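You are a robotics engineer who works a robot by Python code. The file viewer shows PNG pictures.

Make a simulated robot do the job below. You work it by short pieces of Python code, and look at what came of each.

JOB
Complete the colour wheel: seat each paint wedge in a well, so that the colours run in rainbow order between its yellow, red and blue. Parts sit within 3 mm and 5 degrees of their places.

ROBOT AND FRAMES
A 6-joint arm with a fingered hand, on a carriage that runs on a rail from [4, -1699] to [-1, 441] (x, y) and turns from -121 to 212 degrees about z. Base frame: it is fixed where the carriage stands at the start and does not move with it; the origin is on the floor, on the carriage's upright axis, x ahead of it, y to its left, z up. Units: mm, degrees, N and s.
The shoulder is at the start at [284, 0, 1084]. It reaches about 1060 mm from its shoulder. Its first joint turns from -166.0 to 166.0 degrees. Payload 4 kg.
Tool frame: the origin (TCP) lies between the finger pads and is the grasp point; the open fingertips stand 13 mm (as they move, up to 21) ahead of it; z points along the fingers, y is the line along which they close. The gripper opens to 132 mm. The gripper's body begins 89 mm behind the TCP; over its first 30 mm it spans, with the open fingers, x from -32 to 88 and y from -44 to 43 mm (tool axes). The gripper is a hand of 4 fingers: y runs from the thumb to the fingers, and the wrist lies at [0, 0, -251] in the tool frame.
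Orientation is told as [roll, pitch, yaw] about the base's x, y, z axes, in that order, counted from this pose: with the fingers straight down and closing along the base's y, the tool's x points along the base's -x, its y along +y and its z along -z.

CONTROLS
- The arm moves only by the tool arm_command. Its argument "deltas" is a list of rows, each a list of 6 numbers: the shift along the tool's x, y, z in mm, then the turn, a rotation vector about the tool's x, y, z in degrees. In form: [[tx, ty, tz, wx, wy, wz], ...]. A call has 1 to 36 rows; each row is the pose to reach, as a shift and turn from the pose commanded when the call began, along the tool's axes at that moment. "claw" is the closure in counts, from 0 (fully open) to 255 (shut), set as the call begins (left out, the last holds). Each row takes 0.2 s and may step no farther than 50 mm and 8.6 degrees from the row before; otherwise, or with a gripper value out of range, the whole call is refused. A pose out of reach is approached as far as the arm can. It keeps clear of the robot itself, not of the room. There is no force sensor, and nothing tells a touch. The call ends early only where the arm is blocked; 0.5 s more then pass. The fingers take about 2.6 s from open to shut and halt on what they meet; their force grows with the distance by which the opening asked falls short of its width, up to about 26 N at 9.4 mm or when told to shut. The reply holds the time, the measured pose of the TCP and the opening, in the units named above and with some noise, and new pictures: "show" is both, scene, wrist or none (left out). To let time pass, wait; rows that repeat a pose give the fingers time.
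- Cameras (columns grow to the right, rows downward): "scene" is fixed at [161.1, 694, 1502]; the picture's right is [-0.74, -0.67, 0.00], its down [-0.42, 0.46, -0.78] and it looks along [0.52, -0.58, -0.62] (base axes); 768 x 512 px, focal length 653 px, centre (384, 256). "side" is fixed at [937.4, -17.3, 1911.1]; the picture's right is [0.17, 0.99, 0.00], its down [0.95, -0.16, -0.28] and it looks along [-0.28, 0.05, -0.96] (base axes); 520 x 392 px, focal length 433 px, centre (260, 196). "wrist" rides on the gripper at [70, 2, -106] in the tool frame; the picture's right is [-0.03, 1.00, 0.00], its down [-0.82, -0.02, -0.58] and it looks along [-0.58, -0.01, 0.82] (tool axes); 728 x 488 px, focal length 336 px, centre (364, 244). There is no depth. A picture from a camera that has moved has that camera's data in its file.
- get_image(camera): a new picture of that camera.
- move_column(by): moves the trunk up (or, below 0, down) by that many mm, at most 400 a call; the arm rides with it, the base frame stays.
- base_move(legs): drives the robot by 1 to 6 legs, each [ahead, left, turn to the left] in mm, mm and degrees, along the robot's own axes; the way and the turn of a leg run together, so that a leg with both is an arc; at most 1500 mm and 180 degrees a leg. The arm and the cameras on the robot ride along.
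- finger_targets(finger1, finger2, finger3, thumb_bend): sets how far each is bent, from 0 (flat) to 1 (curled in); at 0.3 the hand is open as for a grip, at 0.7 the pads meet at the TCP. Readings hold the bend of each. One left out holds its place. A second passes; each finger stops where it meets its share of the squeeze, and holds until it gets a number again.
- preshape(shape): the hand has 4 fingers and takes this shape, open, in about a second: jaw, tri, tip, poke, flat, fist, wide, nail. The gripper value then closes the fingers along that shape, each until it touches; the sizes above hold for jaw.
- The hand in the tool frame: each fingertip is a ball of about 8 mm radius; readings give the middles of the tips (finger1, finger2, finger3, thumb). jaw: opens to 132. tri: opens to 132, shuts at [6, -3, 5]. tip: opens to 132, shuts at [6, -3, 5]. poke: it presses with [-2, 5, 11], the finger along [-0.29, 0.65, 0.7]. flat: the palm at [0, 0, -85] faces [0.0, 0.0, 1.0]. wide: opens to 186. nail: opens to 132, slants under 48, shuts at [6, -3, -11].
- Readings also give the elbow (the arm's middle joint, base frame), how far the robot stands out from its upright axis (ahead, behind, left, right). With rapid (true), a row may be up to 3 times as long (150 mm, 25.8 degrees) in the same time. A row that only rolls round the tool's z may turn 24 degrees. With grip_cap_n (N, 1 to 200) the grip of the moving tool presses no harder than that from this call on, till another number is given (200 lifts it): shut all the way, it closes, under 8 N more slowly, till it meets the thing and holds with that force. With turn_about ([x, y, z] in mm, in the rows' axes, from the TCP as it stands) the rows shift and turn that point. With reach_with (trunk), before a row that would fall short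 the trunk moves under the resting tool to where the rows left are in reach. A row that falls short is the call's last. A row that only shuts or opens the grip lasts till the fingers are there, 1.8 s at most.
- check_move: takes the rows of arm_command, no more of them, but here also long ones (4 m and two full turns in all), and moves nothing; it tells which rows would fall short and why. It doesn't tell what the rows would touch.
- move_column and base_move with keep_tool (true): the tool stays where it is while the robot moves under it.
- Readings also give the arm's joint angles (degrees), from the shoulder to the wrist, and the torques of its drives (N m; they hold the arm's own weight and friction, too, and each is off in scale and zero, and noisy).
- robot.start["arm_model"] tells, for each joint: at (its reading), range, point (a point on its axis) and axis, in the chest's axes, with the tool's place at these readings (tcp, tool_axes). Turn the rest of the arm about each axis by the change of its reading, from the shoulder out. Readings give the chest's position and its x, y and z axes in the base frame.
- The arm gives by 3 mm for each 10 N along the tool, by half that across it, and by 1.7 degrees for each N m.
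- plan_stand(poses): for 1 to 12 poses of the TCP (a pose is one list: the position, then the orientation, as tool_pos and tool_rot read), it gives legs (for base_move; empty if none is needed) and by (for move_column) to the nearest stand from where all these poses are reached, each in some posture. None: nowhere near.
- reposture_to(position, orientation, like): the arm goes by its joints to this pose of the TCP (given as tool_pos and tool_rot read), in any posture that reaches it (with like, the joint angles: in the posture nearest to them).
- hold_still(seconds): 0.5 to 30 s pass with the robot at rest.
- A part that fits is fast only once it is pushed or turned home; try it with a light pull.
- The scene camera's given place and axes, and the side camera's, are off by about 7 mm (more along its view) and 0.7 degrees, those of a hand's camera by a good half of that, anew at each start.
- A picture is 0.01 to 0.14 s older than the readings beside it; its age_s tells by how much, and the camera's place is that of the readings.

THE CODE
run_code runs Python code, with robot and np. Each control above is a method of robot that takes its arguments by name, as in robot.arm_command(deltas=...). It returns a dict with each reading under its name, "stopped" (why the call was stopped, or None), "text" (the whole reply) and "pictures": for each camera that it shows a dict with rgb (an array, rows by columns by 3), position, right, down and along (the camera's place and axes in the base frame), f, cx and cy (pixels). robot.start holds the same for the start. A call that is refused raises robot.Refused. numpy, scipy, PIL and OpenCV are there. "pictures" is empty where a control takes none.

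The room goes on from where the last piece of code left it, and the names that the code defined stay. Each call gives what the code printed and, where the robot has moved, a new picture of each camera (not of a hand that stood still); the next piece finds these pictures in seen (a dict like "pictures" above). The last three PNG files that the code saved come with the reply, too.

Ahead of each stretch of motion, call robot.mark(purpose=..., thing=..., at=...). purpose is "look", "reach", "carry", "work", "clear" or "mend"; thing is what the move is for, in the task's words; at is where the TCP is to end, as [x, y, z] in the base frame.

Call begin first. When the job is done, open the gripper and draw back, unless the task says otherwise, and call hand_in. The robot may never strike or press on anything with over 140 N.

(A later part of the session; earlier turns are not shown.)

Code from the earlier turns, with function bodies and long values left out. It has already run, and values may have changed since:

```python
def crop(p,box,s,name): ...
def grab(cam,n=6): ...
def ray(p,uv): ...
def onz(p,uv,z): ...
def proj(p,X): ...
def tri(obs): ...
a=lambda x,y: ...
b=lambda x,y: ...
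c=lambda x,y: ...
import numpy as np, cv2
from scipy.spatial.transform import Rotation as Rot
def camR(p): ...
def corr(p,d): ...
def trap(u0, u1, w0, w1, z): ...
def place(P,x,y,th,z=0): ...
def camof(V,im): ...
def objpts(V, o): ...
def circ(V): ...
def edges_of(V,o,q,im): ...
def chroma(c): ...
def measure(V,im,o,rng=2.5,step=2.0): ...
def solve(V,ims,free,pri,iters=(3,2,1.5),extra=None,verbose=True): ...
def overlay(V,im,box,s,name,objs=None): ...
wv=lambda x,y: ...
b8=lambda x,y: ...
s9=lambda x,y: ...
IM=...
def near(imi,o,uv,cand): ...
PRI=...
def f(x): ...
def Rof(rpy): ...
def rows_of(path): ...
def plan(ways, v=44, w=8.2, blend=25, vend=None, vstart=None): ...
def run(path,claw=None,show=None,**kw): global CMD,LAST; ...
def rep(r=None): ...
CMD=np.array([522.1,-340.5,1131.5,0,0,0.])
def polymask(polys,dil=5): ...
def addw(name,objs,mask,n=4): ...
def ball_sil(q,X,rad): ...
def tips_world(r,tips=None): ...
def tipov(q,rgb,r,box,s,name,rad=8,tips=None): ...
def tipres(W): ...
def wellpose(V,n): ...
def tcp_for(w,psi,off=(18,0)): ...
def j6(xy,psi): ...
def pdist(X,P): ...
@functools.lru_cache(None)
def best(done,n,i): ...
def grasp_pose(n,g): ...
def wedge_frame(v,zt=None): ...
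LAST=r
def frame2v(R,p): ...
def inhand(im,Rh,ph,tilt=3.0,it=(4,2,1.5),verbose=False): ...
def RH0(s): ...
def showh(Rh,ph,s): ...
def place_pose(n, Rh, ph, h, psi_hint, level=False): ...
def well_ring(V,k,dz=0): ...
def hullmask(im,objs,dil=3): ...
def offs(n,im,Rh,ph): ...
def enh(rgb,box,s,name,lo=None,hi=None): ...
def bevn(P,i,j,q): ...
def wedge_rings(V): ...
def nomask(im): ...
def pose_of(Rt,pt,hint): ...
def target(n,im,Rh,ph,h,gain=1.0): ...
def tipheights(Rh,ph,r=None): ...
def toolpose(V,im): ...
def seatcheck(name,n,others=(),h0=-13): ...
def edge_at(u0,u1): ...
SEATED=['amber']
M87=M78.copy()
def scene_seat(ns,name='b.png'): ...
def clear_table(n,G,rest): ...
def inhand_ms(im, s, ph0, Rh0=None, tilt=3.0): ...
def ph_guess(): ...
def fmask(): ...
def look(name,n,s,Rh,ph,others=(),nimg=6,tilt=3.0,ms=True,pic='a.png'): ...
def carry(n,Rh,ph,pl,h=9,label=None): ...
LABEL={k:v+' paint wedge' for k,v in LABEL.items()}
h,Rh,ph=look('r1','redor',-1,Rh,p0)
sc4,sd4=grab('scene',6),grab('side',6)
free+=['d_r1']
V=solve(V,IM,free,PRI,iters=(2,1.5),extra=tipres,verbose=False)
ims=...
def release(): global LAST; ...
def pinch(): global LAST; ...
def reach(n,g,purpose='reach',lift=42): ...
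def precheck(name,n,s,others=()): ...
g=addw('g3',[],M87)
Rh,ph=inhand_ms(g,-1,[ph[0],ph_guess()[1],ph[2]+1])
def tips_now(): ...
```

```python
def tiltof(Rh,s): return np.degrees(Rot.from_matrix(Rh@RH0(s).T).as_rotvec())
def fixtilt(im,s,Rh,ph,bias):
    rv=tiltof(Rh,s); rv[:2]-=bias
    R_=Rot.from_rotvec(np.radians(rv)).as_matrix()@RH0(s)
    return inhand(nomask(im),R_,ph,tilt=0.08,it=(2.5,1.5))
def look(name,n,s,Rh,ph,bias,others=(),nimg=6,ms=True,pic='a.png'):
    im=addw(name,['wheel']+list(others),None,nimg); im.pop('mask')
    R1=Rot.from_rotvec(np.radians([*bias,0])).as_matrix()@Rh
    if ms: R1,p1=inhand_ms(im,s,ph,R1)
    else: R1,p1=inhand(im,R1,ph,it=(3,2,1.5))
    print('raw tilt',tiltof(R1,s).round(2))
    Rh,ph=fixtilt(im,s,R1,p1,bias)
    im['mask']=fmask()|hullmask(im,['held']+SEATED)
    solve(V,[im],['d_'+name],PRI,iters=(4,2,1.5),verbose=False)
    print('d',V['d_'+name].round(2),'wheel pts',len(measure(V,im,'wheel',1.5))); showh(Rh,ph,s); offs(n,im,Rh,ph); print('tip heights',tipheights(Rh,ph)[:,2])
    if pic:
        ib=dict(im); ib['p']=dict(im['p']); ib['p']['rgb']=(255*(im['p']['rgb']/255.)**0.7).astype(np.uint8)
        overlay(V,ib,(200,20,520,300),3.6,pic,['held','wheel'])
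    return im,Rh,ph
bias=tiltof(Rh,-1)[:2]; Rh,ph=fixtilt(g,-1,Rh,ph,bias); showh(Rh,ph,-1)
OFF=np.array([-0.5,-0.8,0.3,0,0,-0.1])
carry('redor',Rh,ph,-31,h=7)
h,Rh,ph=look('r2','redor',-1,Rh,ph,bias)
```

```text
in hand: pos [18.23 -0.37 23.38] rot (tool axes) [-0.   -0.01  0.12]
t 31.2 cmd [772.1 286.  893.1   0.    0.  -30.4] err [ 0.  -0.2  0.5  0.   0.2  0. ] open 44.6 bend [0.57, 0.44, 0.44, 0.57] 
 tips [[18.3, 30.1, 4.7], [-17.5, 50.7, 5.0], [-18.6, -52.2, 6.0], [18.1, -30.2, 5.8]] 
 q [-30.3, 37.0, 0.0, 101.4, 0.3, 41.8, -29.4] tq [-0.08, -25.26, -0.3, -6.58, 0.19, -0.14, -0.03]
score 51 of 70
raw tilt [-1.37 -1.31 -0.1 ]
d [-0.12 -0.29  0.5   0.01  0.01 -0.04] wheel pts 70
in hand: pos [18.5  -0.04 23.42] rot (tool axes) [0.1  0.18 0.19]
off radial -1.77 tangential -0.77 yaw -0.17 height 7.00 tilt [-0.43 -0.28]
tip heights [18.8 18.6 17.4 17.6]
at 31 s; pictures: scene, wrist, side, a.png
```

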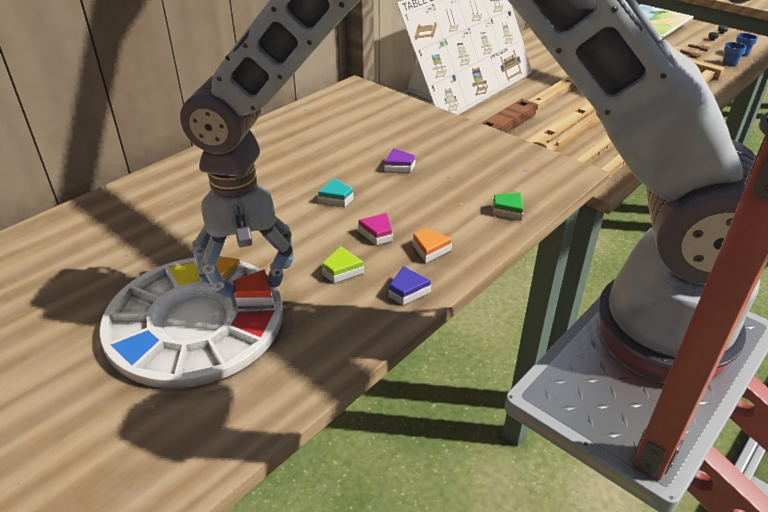

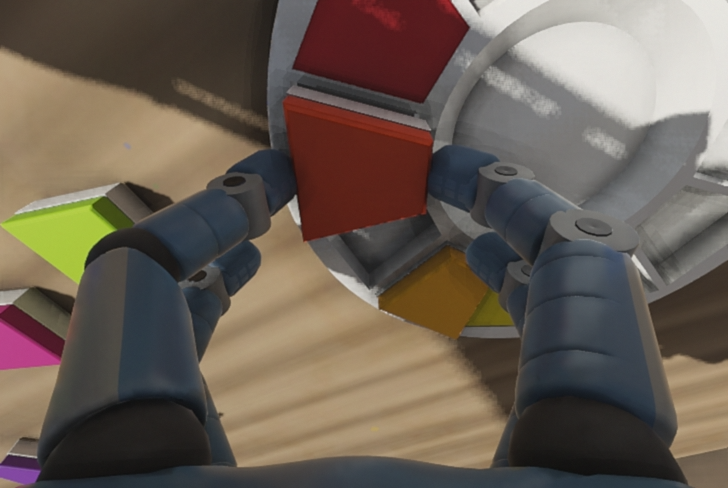

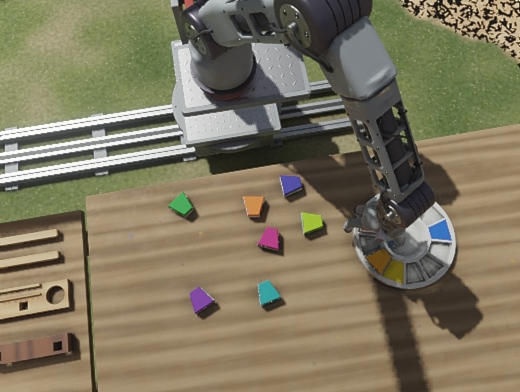

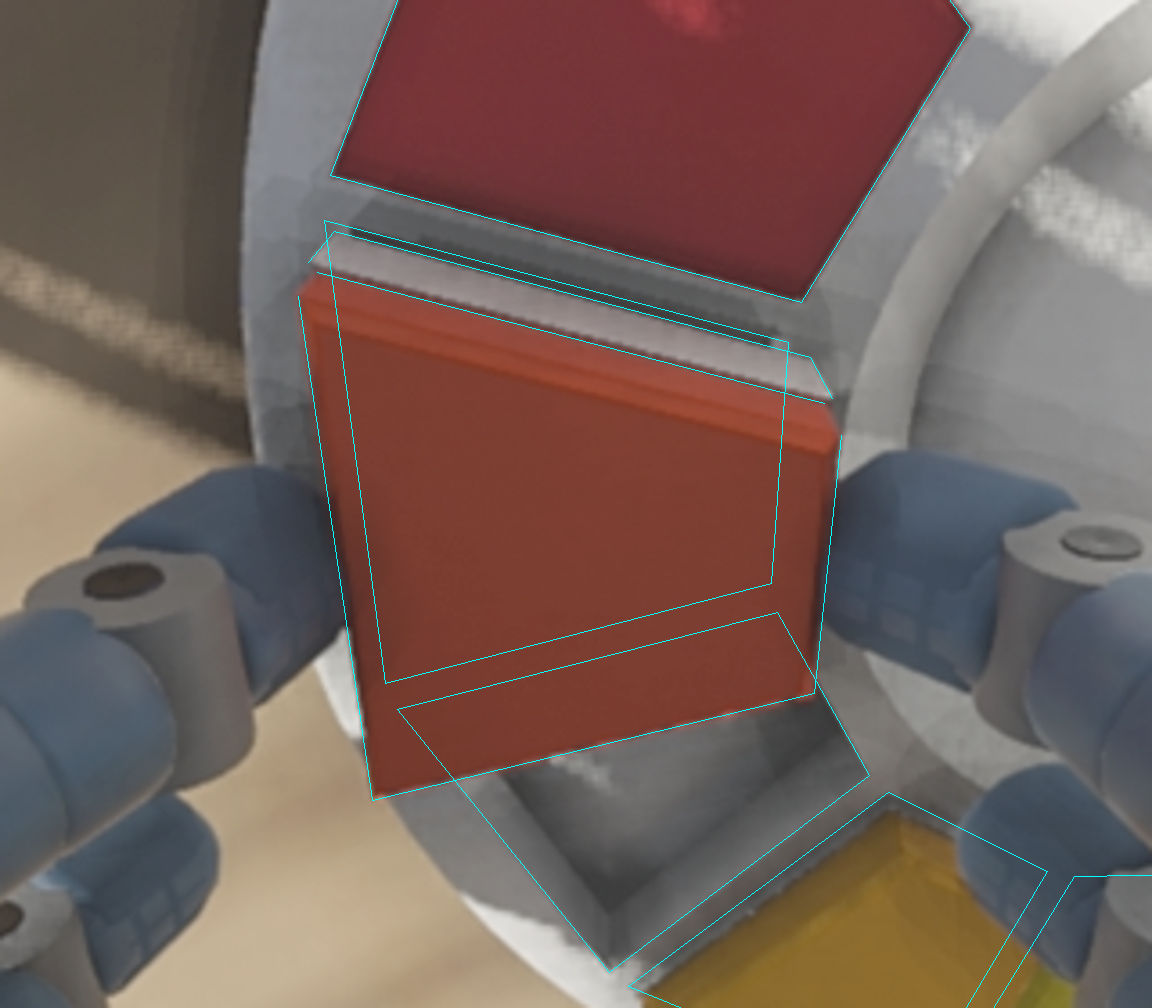

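```python
def offvals(n,im,Rh,ph):
    Rt,pt=toolpose(V,im); v=frame2v(Rt@Rh,pt+Rt@ph); wp=wellpose(V,n); a=np.radians(wp[2]); d=v[:2]-wp[:2]
    return np.array([d@[np.cos(a),np.sin(a)],d@[-np.sin(a),np.cos(a)],(v[2]-wp[2]+180)%360-180,v[3]-V['wheel'][3]])
def tiltgain(im,Rh,ph):
    Rt,pt=toolpose(V,im); return 0.8 if np.abs(frame2v(Rt@Rh,pt+Rt@ph)[4:]).max()>1.0 else 0.0
def align(n,im,Rh,ph,hh=2.2):
    T,off=target(n,im,Rh,ph,hh,tiltgain(im,Rh,ph)); print('move',(T-CMD).round(2)); run([T])
def insert(n,im,Rh,ph):
    o=offvals(n,im,Rh,ph); T1,off=target(n,im,Rh,ph,min(1.2,o[3]),0); print('trim',(T1-CMD).round(2))
    th=tipheights(Rh,ph)[:,2]; depth=min(9.0,(th[0]+th[3])/2-9.7); D=min(1.2,o[3])+depth
    run([T1]+[T1-[0,0,D*k/3,0,0,0] for k in (1,2,3)]); rep()
align('redor',h,Rh,ph)
h,Rh,ph=look('r3','redor',-1,Rh,ph,bias,ms=False)
o=offvals('redor',h,Rh,ph)
if abs(o[0])<0.7 and abs(o[1])<0.7 and abs(o[2])<0.9:
    insert('redor',h,Rh,ph)
    hi,Rhi,phi=look('r4','redor',-1,Rh,ph,bias,ms=False,pic='b.png')
```

```text
move [-0.21 -1.87 -4.8   0.   -0.    0.17]
raw tilt [-2.1  -1.63 -0.29]
d [ 0.07 -1.04 -0.55  0.13  0.03  0.03] wheel pts 65
in hand: pos [18.41  0.17 23.39] rot (tool axes) [-0.62 -0.14  0.03]
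off radial 0.78 tangential -0.06 yaw 0.43 height 1.89 tilt [-0.28  0.54]
tip heights [18.4 17.8 17.9 17.9]
at 32 s; pictures: scene, wrist, side, a.png
```

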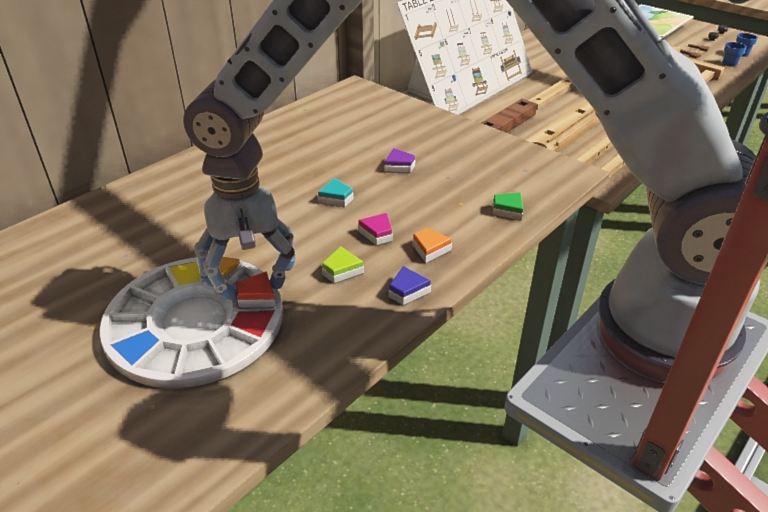

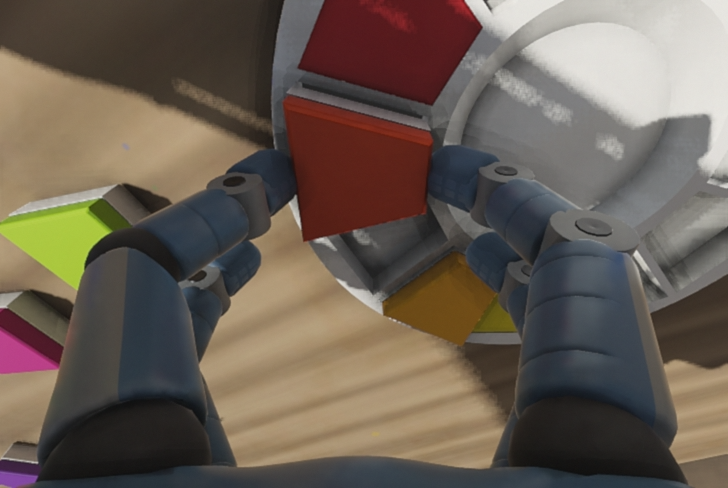

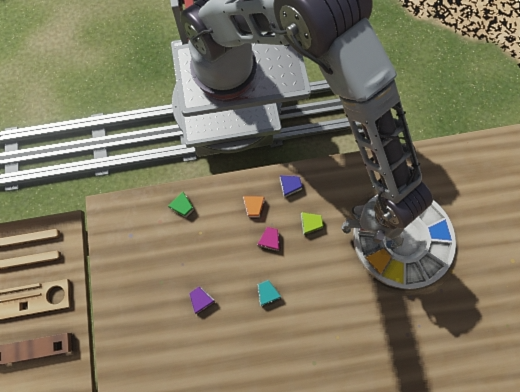

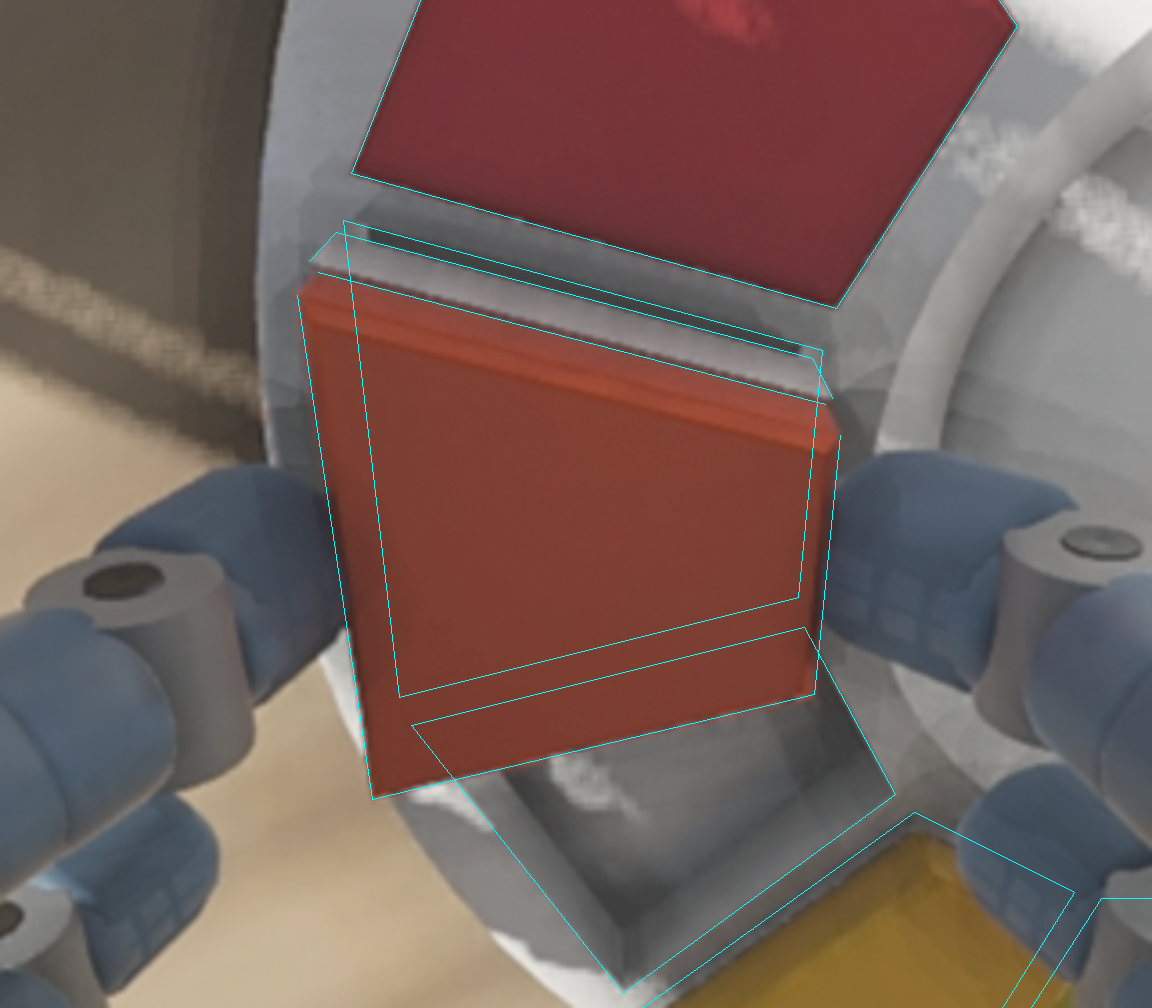

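```python
align('redor',h,Rh,ph,1.5)
h,Rh,ph=look('r4','redor',-1,Rh,ph,bias,ms=False); rep()
o=offvals('redor',h,Rh,ph)
def ok(o): return abs(o[0])<0.5 and abs(o[1])<0.5 and abs(o[2])<0.8
if ok(o):
    insert('redor',h,Rh,ph)
    hi,Rhi,phi=look('r5','redor',-1,Rh,ph,bias,ms=False,pic='b.png')
```

```text
move [ 0.38  0.52 -0.39 -0.    0.   -0.43]
raw tilt [-2.03 -1.65 -0.29]
d [ 0.02  0.    0.74 -0.04 -0.02 -0.04] wheel pts 69
in hand: pos [18.4   0.14 23.44] rot (tool axes) [-0.55 -0.17  0.02]
off radial -0.26 tangential 0.29 yaw -0.02 height 1.84 tilt [-0.08  0.51]
tip heights [18.5 17.9 17.8 17.9]
t 32.2 cmd [772.2 284.7 887.9  -0.   -0.  -30.7] err [ 0.2 -1.6  0.8  0.   0.2  0.2] open 44.6 bend [0.57, 0.44, 0.44, 0.57] 
 tips [[18.3, 30.1, 4.7], [-17.5, 50.7, 5.0], [-18.6, -52.2, 6.0], [18.1, -30.2, 5.8]] 
 q [-30.1, 37.3, 0.0, 101.8, 0.3, 41.0, -29.6] tq [-0.44, -24.34, 0.29, -6.96, 0.02, 0.12, -0.09]
trim [-0.38 -0.07 -0.64  0.    0.    0.02]
t 33.3 cmd [771.8 284.6 877.6   0.   -0.  -30.6] err [-0.9 -0.6  1.   0.1  0.3  0.1] open 44.6 bend [0.57, 0.44, 0.44, 0.57] 
 tips [[18.3, 30.1, 4.7], [-17.5, 50.7, 5.0], [-18.6, -52.2, 6.0], [18.1, -30.2, 5.8]] 
 q [-30.1, 38.2, 0.0, 102.1, 0.3, 39.8, -29.6] tq [-0.12, -24.99, 0.06, -6.23, 0.02, -0.01, -0.1]
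raw tilt [-2.08 -1.67 -0.29]
d [-0.59 -0.62 -0.49  0.05 -0.03  0.  ] wheel pts 59
in hand: pos [18.36  0.23 23.33] rot (tool axes) [-0.6  -0.18  0.1 ]
off radial 0.42 tangential -0.00 yaw -0.20 height -8.74 tilt [-0.12  0.5 ]
tip heights [18.3 17.7 17.8 17.8]
at 33 s; pictures: scene, wrist, side, a.png, b.png
```

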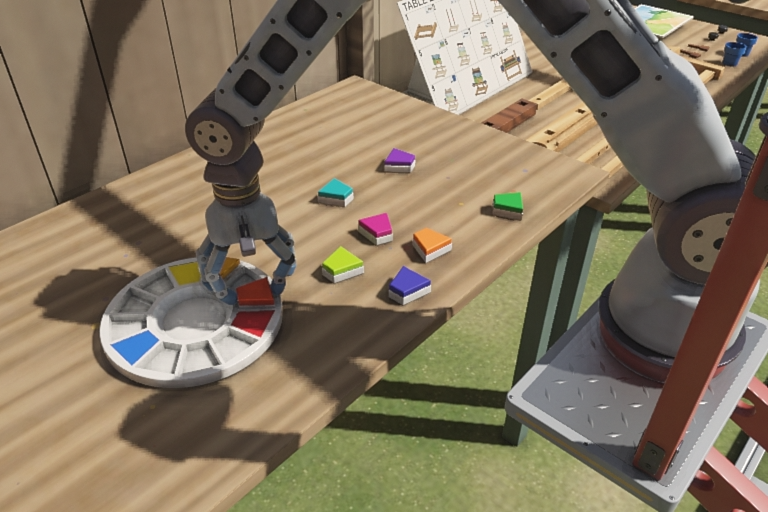

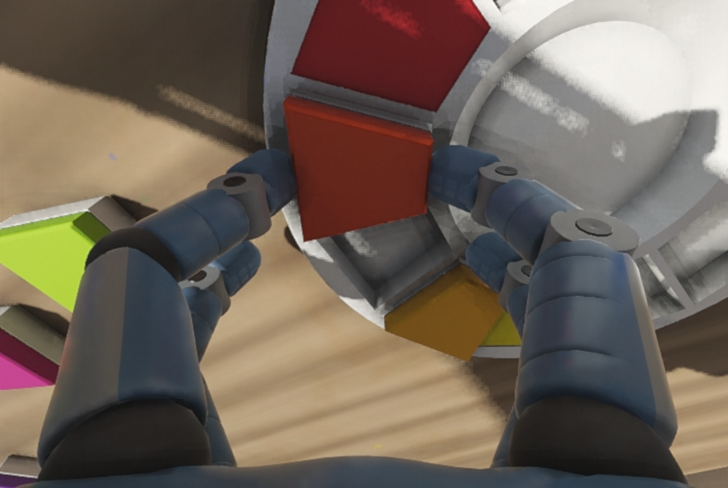

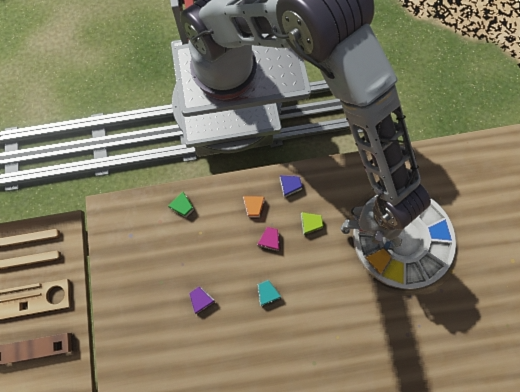

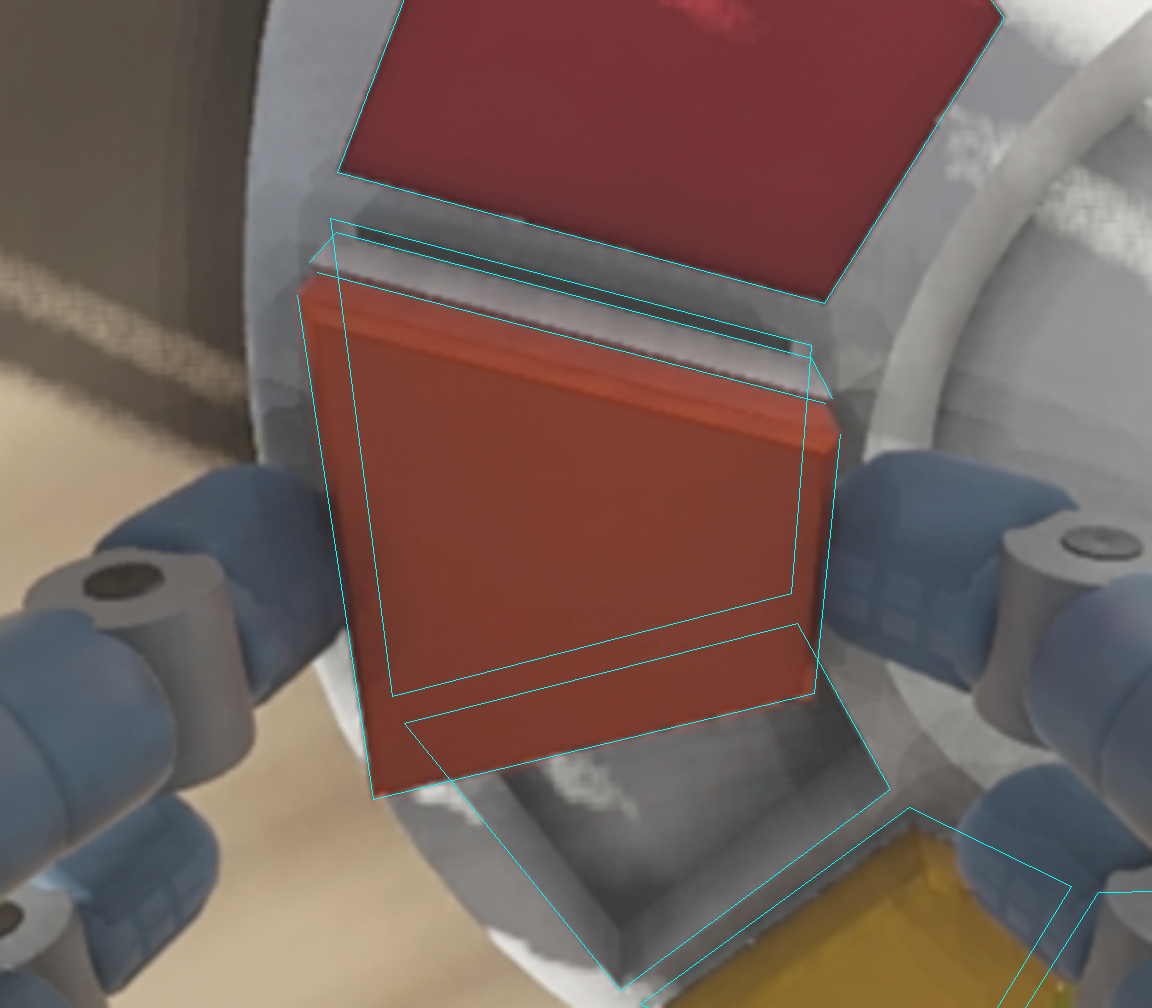

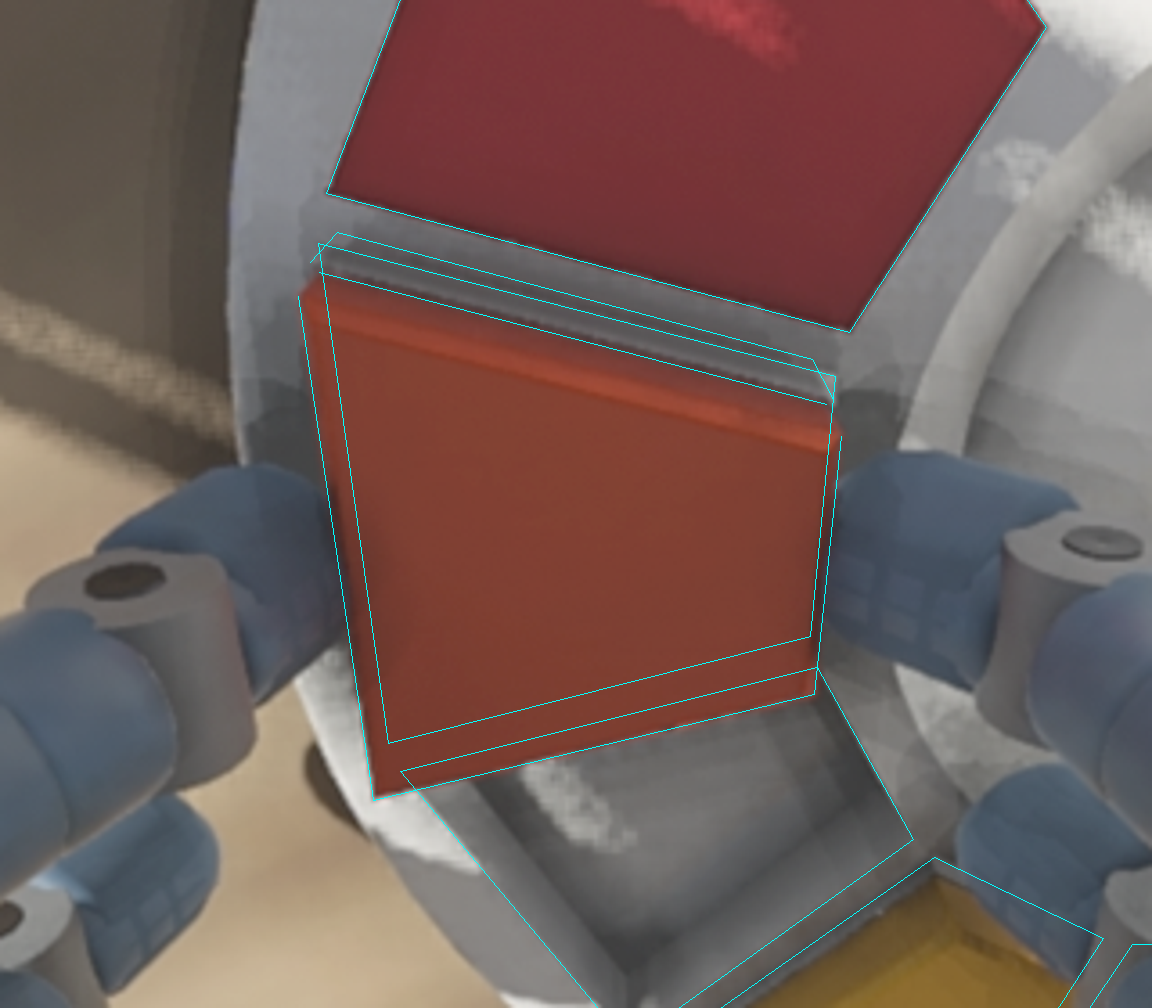

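```python
def retire(n):
    global free
    k=n+'_t'; V[k]=V[n].copy()
    for im in IM: im['objs']=[o if o!=n else k for o in im['objs']]
    free=[o if o!=n else k for o in free]
def seatcheck(name,n,pic='a.png'):
    im=addw(name,['wheel'],None,6); wp=wellpose(V,n)
    V[n]=np.array([wp[0],wp[1],wp[2],V['wheel'][3]-11.3,0,0.])
    im['mask']=M87|hullmask(im,list(set([n]+SEATED)),4)
    solve(V,[im],['d_'+name],PRI,iters=(4,2,1.5),verbose=False)
    i2=dict(im); i2['objs']=[n]; i2['mask']=M87; i2['nobottom']={n:1}
    solve(V,[i2],[n],{n:(V[n].copy(),np.array([.5,.5,2,5,3,3.]))},iters=(6,4,2,1.5),verbose=False)
    v=V[n]; hh=v[3]-V['wheel'][3]; print(n,'seat: dxy',(v[:2]-wp[:2]).round(2),'yaw %.2f h %.2f'%(v[2]-wp[2],hh),'tilt',v[4:].round(2))
    ib=dict(i2); ib['p']=dict(im['p']); ib['p']['rgb']=(255*(im['p']['rgb']/255.)**0.7).astype(np.uint8)
    overlay(V,ib,(200,20,520,300),3.6,pic,[n,'wheel'])
    good=hh<-10.2 and np.abs(v[4:]).max()<3
    V[n]=np.array([wp[0],wp[1],wp[2],V['wheel'][3]-11.3,0,0.])
    return good
def letgo(n):
    robot.mark(purpose='clear',thing=LABEL[n],at=(CMD[:3]+[0,0,45]).round().tolist())
    release(); retire(n); g_=seatcheck('s_'+n,n); SEATED.append(n); return g_
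if letgo('redor'):
    reach('lime',-5)
    w5,Rh,ph=precheck('w5','lime',-1,['teal','magenta'])
```

```text
t 34.3 cmd [771.8 284.6 877.6   0.   -0.  -30.6] err [-1.  -0.7  1.3  0.1  0.3  0.1] open 87.5 bend [0.44, 0.44, 0.44, 0.43] 
 tips [[17.5, 51.4, 4.8], [-17.5, 50.7, 5.0], [-18.6, -52.2, 6.0], [17.7, -51.6, 5.0]] 
 q [-30.1, 38.1, 0.0, 102.1, 0.3, 39.8, -29.6] tq [0.09, -24.28, -0.09, -6.82, 0.03, -0.06, -0.08]
redor seat: dxy [ 0.29 -0.13] yaw 0.13 h -11.46 tilt [-0.14  0.39]
t 36.4 cmd [741.9 152.8 865.6   0.    0.   -4.7] err [-0.4  0.3 -0.  -0.1 -0.1  0.1] open 87.2 bend [0.44, 0.44, 0.44, 0.43] 
 tips [[17.5, 51.4, 4.8], [-17.5, 50.7, 5.0], [-18.6, -52.2, 6.0], [18.5, -50.9, 5.4]] 
 q [-18.5, 32.1, 0.0, 117.7, 0.0, 30.1, -66.8] tq [0.47, -21.87, 0.5, -5.71, 0.03, 0.04, -0.02]
in hand: pos [18.09 -1.99 22.72] rot (tool axes) [ 0.01 -0.07  0.02]
off [-0.07  0.62  0.7   0.01  0.07 -0.14]
at 36 s; pictures: scene, wrist, side, a.png
```

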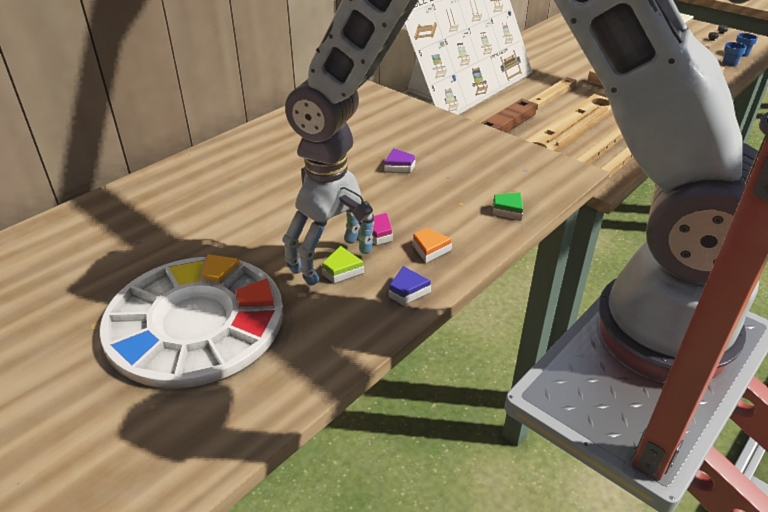

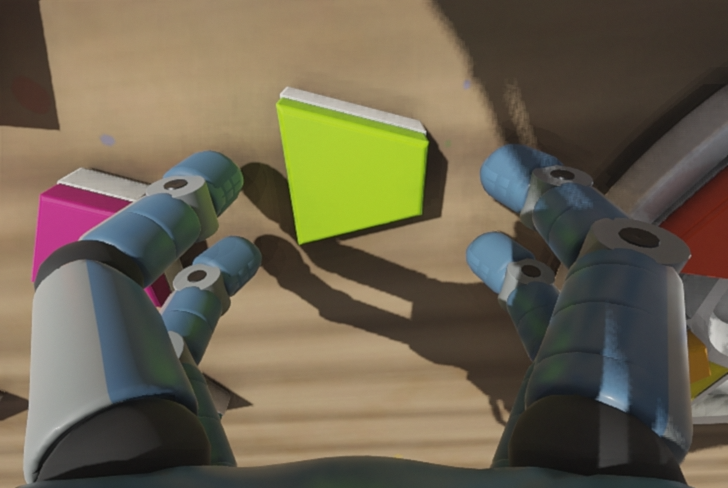

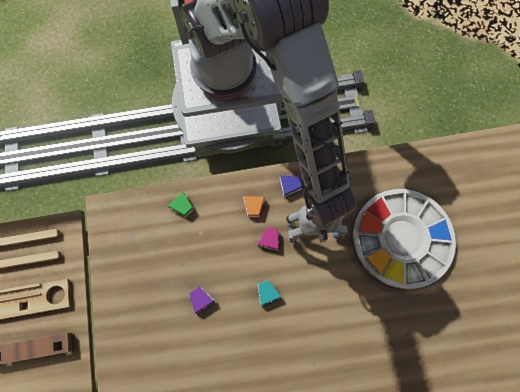

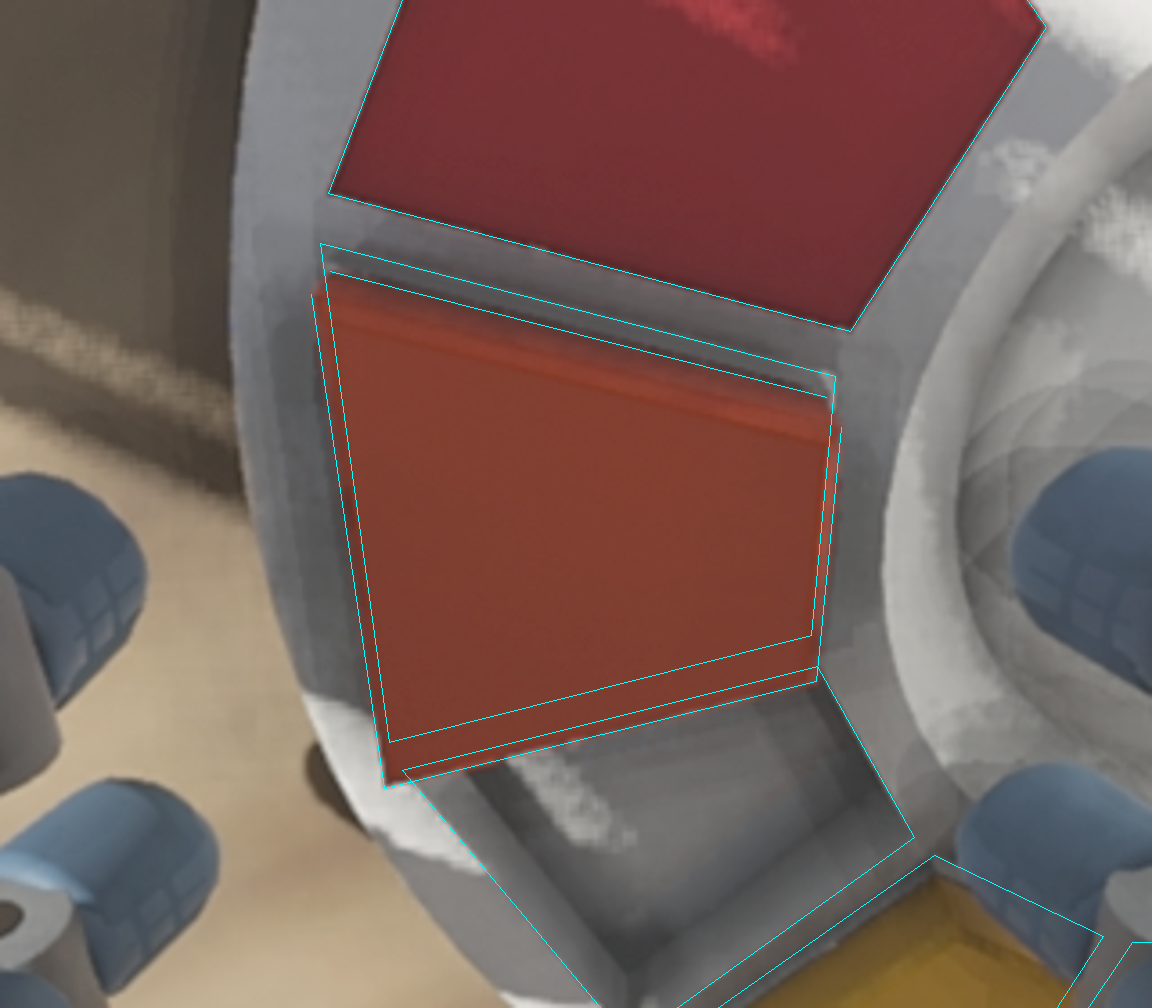

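```python
def pinch(dy=0):
    global LAST
    dy=float(np.clip(dy,-2.5,2.5))
    LAST=robot.finger_targets(finger1=round(0.578-dy/165,3),thumb_bend=round(0.578+dy/165,3)); rep()
def grip(n,s,ph):
    pinch(ph[1])
    g=addw('g_'+n,[],M87)
    Rh,ph=inhand_ms(g,s,[ph[0],ph_guess()[1],ph[2]]); print('raw',tiltof(Rh,s).round(2))
    bias=tiltof(Rh,s)[:2]; Rh,ph=fixtilt(g,s,Rh,ph,bias); showh(Rh,ph,s); th=tipheights(Rh,ph)[:,2]; print('tip heights',th)
    assert 42<LAST['opening']<47.5 and max(th[0],th[3])<19.8 and np.abs(bias).max()<3
    return Rh,ph,bias
OFF=np.array([-0.3,-0.1,0.5,0,0,0])
Rh,ph,bias=grip('lime',-1,ph)
carry('lime',Rh,ph,89,h=6)
h,Rh,ph=look('l1','lime',-1,Rh,ph,bias)
```

```text
t 37.7 cmd [741.9 152.8 865.6   0.    0.   -4.7] err [-0.4  0.4  0.1 -0.1 -0.1 -0. ] open 44.1 bend [0.58, 0.44, 0.44, 0.56] 
 tips [[17.8, 27.5, 5.7], [-17.5, 50.7, 5.0], [-18.6, -52.2, 6.0], [18.1, -31.7, 5.8]] 
 q [-18.5, 32.1, 0.0, 117.7, 0.0, 30.1, -66.8] tq [0.18, -20.78, 0.31, -5.29, 0.03, -0.1, -0.11]
score 53 of 77
raw [-0.58 -0.4  -0.25]
in hand: pos [18.02 -3.09 23.07] rot (tool axes) [-0.   -0.   -0.09]
tip heights [17.4 18.1 17.1 17.3]
t 41.2 cmd [884.1 386.1 891.6   0.    0.   89.3] err [ 0.3 -1.1  0.5  0.2 -0.2 -0.2] open 43.8 bend [0.59, 0.44, 0.44, 0.56] 
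 tips [[17.3, 26.9, 4.5], [-17.5, 50.7, 5.0], [-18.6, -52.2, 6.0], [18.5, -31.1, 5.3]] 
 q [-32.7, 54.5, 0.0, 65.7, 0.2, 59.7, -146.6] tq [0.32, -31.32, 0.19, -8.3, -0.03, -0.09, -0.06]
score 44 of 73
raw tilt [-0.54  0.08  0.22]
d [-0.45 -0.6  -1.01  0.07  0.06 -0.02] wheel pts 94
in hand: pos [18.06 -2.88 22.7 ] rot (tool axes) [0.04 0.48 0.44]
off radial -0.58 tangential -0.37 yaw -0.79 height 5.73 tilt [-0.55 -0.03]
tip heights [18.2 18.  17.  17.4]
at 41 s; pictures: scene, wrist, side, a.png
```

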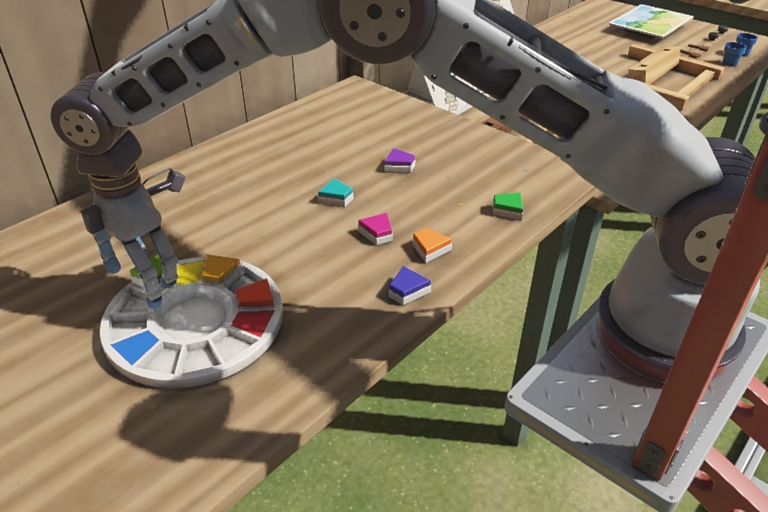

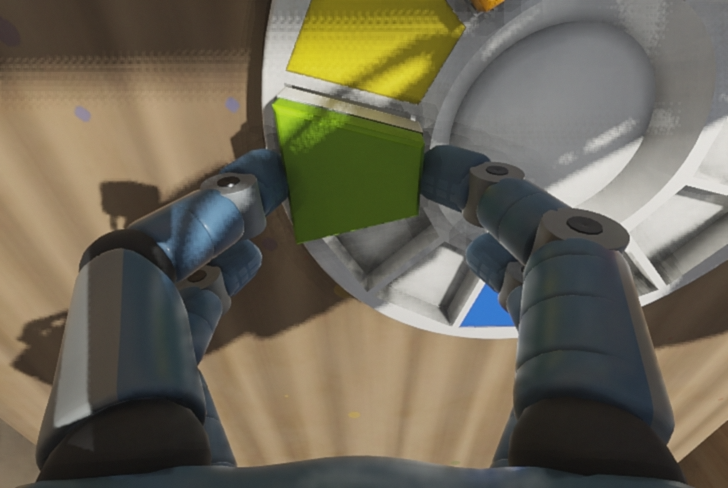

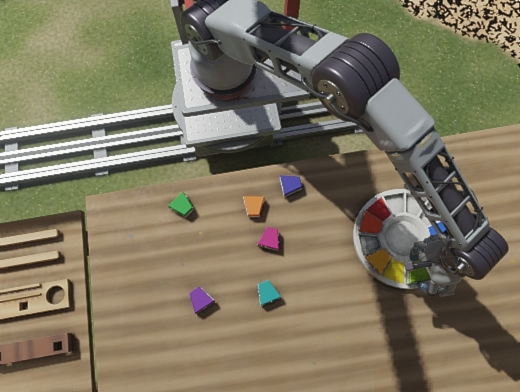

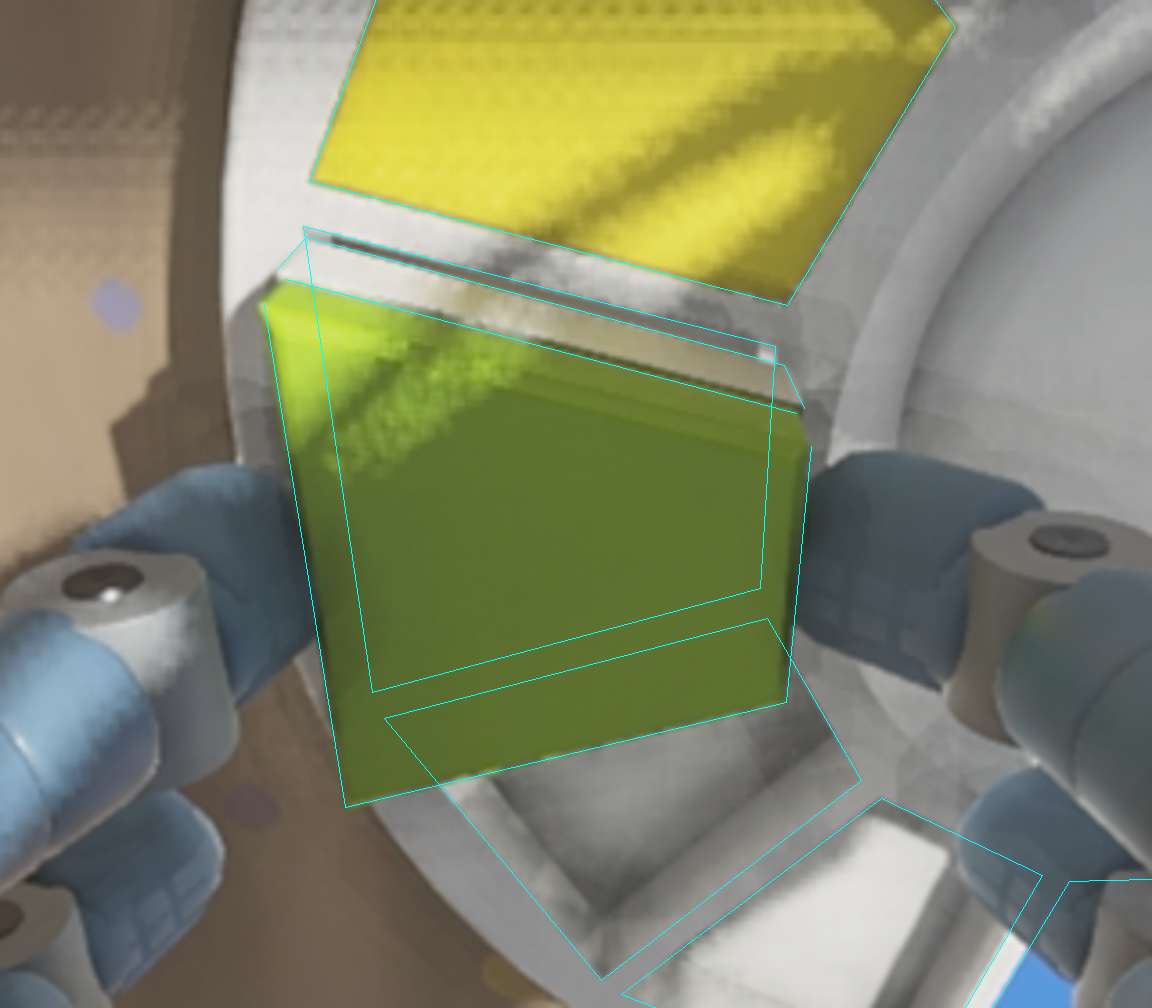

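```python
def shrink(T,k=0.25):
    # the arm runs about 0.3 mm past small sideways steps
    T=T.copy(); d=T[:2]-CMD[:2]; l=np.linalg.norm(d); T[:2]=CMD[:2]+d*max(0.55,(l-k)/max(l,1e-6)); T[5]=CMD[5]+0.75*(T[5]-CMD[5]); return T
def align(n,im,Rh,ph,hh=2.0):
    T,off=target(n,im,Rh,ph,hh,tiltgain(im,Rh,ph)); T=shrink(T) if not tiltgain(im,Rh,ph) else T; print('move',(T-CMD).round(2)); run([T])
def insert(n,im,Rh,ph):
    o=offvals(n,im,Rh,ph); T1,off=target(n,im,Rh,ph,min(1.0,o[3]),0); T1=shrink(T1); print('trim',(T1-CMD).round(2))
    th=tipheights(Rh,ph)[:,2]; depth=min(9.0,(th[0]+th[3])/2-9.8); D=min(1.0,o[3])+depth
    run([T1]+[T1-[0,0,D*k/3,0,0,0] for k in (1,2,3)]); rep()
def seat(n,s,h,Rh,ph,bias):
    for k in range(2):
        align(n,h,Rh,ph,2.0 if k==0 else 1.7)
        h,Rh,ph=look(n+'_a%d'%k,n,s,Rh,ph,bias,ms=False)
        if ok(offvals(n,h,Rh,ph)): break
    else: return False,h,Rh,ph
    insert(n,h,Rh,ph)
    hi,Rhi,phi=look(n+'_in',n,s,Rh,ph,bias,ms=False,pic='b.png')
    o=offvals(n,hi,Rhi,phi)
    return (o[3]<-6 and np.linalg.norm(phi-ph)<1.2),h,Rh,ph
good,h,Rh,ph=seat('lime',-1,h,Rh,ph,bias); print(good)
```

```text
move [ 0.19  0.18 -3.73  0.    0.    0.59]
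raw tilt [-0.98 -0.32  0.05]
d [ 0.11 -0.45 -0.53  0.06  0.05  0.02] wheel pts 92
in hand: pos [17.87 -2.75 22.87] rot (tool axes) [-0.41  0.07  0.25]
off radial -0.28 tangential -0.35 yaw 0.10 height 1.64 tilt [0.06 0.42]
tip heights [18.2 17.5 17.3 17.8]
trim [ 0.17  0.19 -0.64 -0.    0.   -0.07]
t 42.8 cmd [884.5 386.4 878.    0.    0.   89.8] err [ 0.4 -0.6 -0.5  0.2 -0.2  0.1] open 43.8 bend [0.59, 0.44, 0.44, 0.56] 
 tips [[17.3, 26.9, 4.5], [-17.5, 50.7, 5.0], [-18.6, -52.2, 6.0], [18.5, -31.1, 5.3]] 
 q [-32.7, 55.6, 0.0, 65.7, 0.2, 58.6, -147.3] tq [-0.06, -31.6, 0.1, -7.9, -0.01, -0.09, -0.09]
raw tilt [-1.02 -0.87  0.07]
d [-0.65 -0.74 -0.34  0.06 -0.03 -0.04] wheel pts 73
in hand: pos [17.73 -2.78 22.95] rot (tool axes) [-0.44 -0.47  0.22]
off radial 0.44 tangential 0.40 yaw 0.12 height -8.33 tilt [0.53 0.39]
tip heights [18.2 17.2 17.  17.9]
True
at 43 s; pictures: scene, wrist, side, a.png, b.png
```

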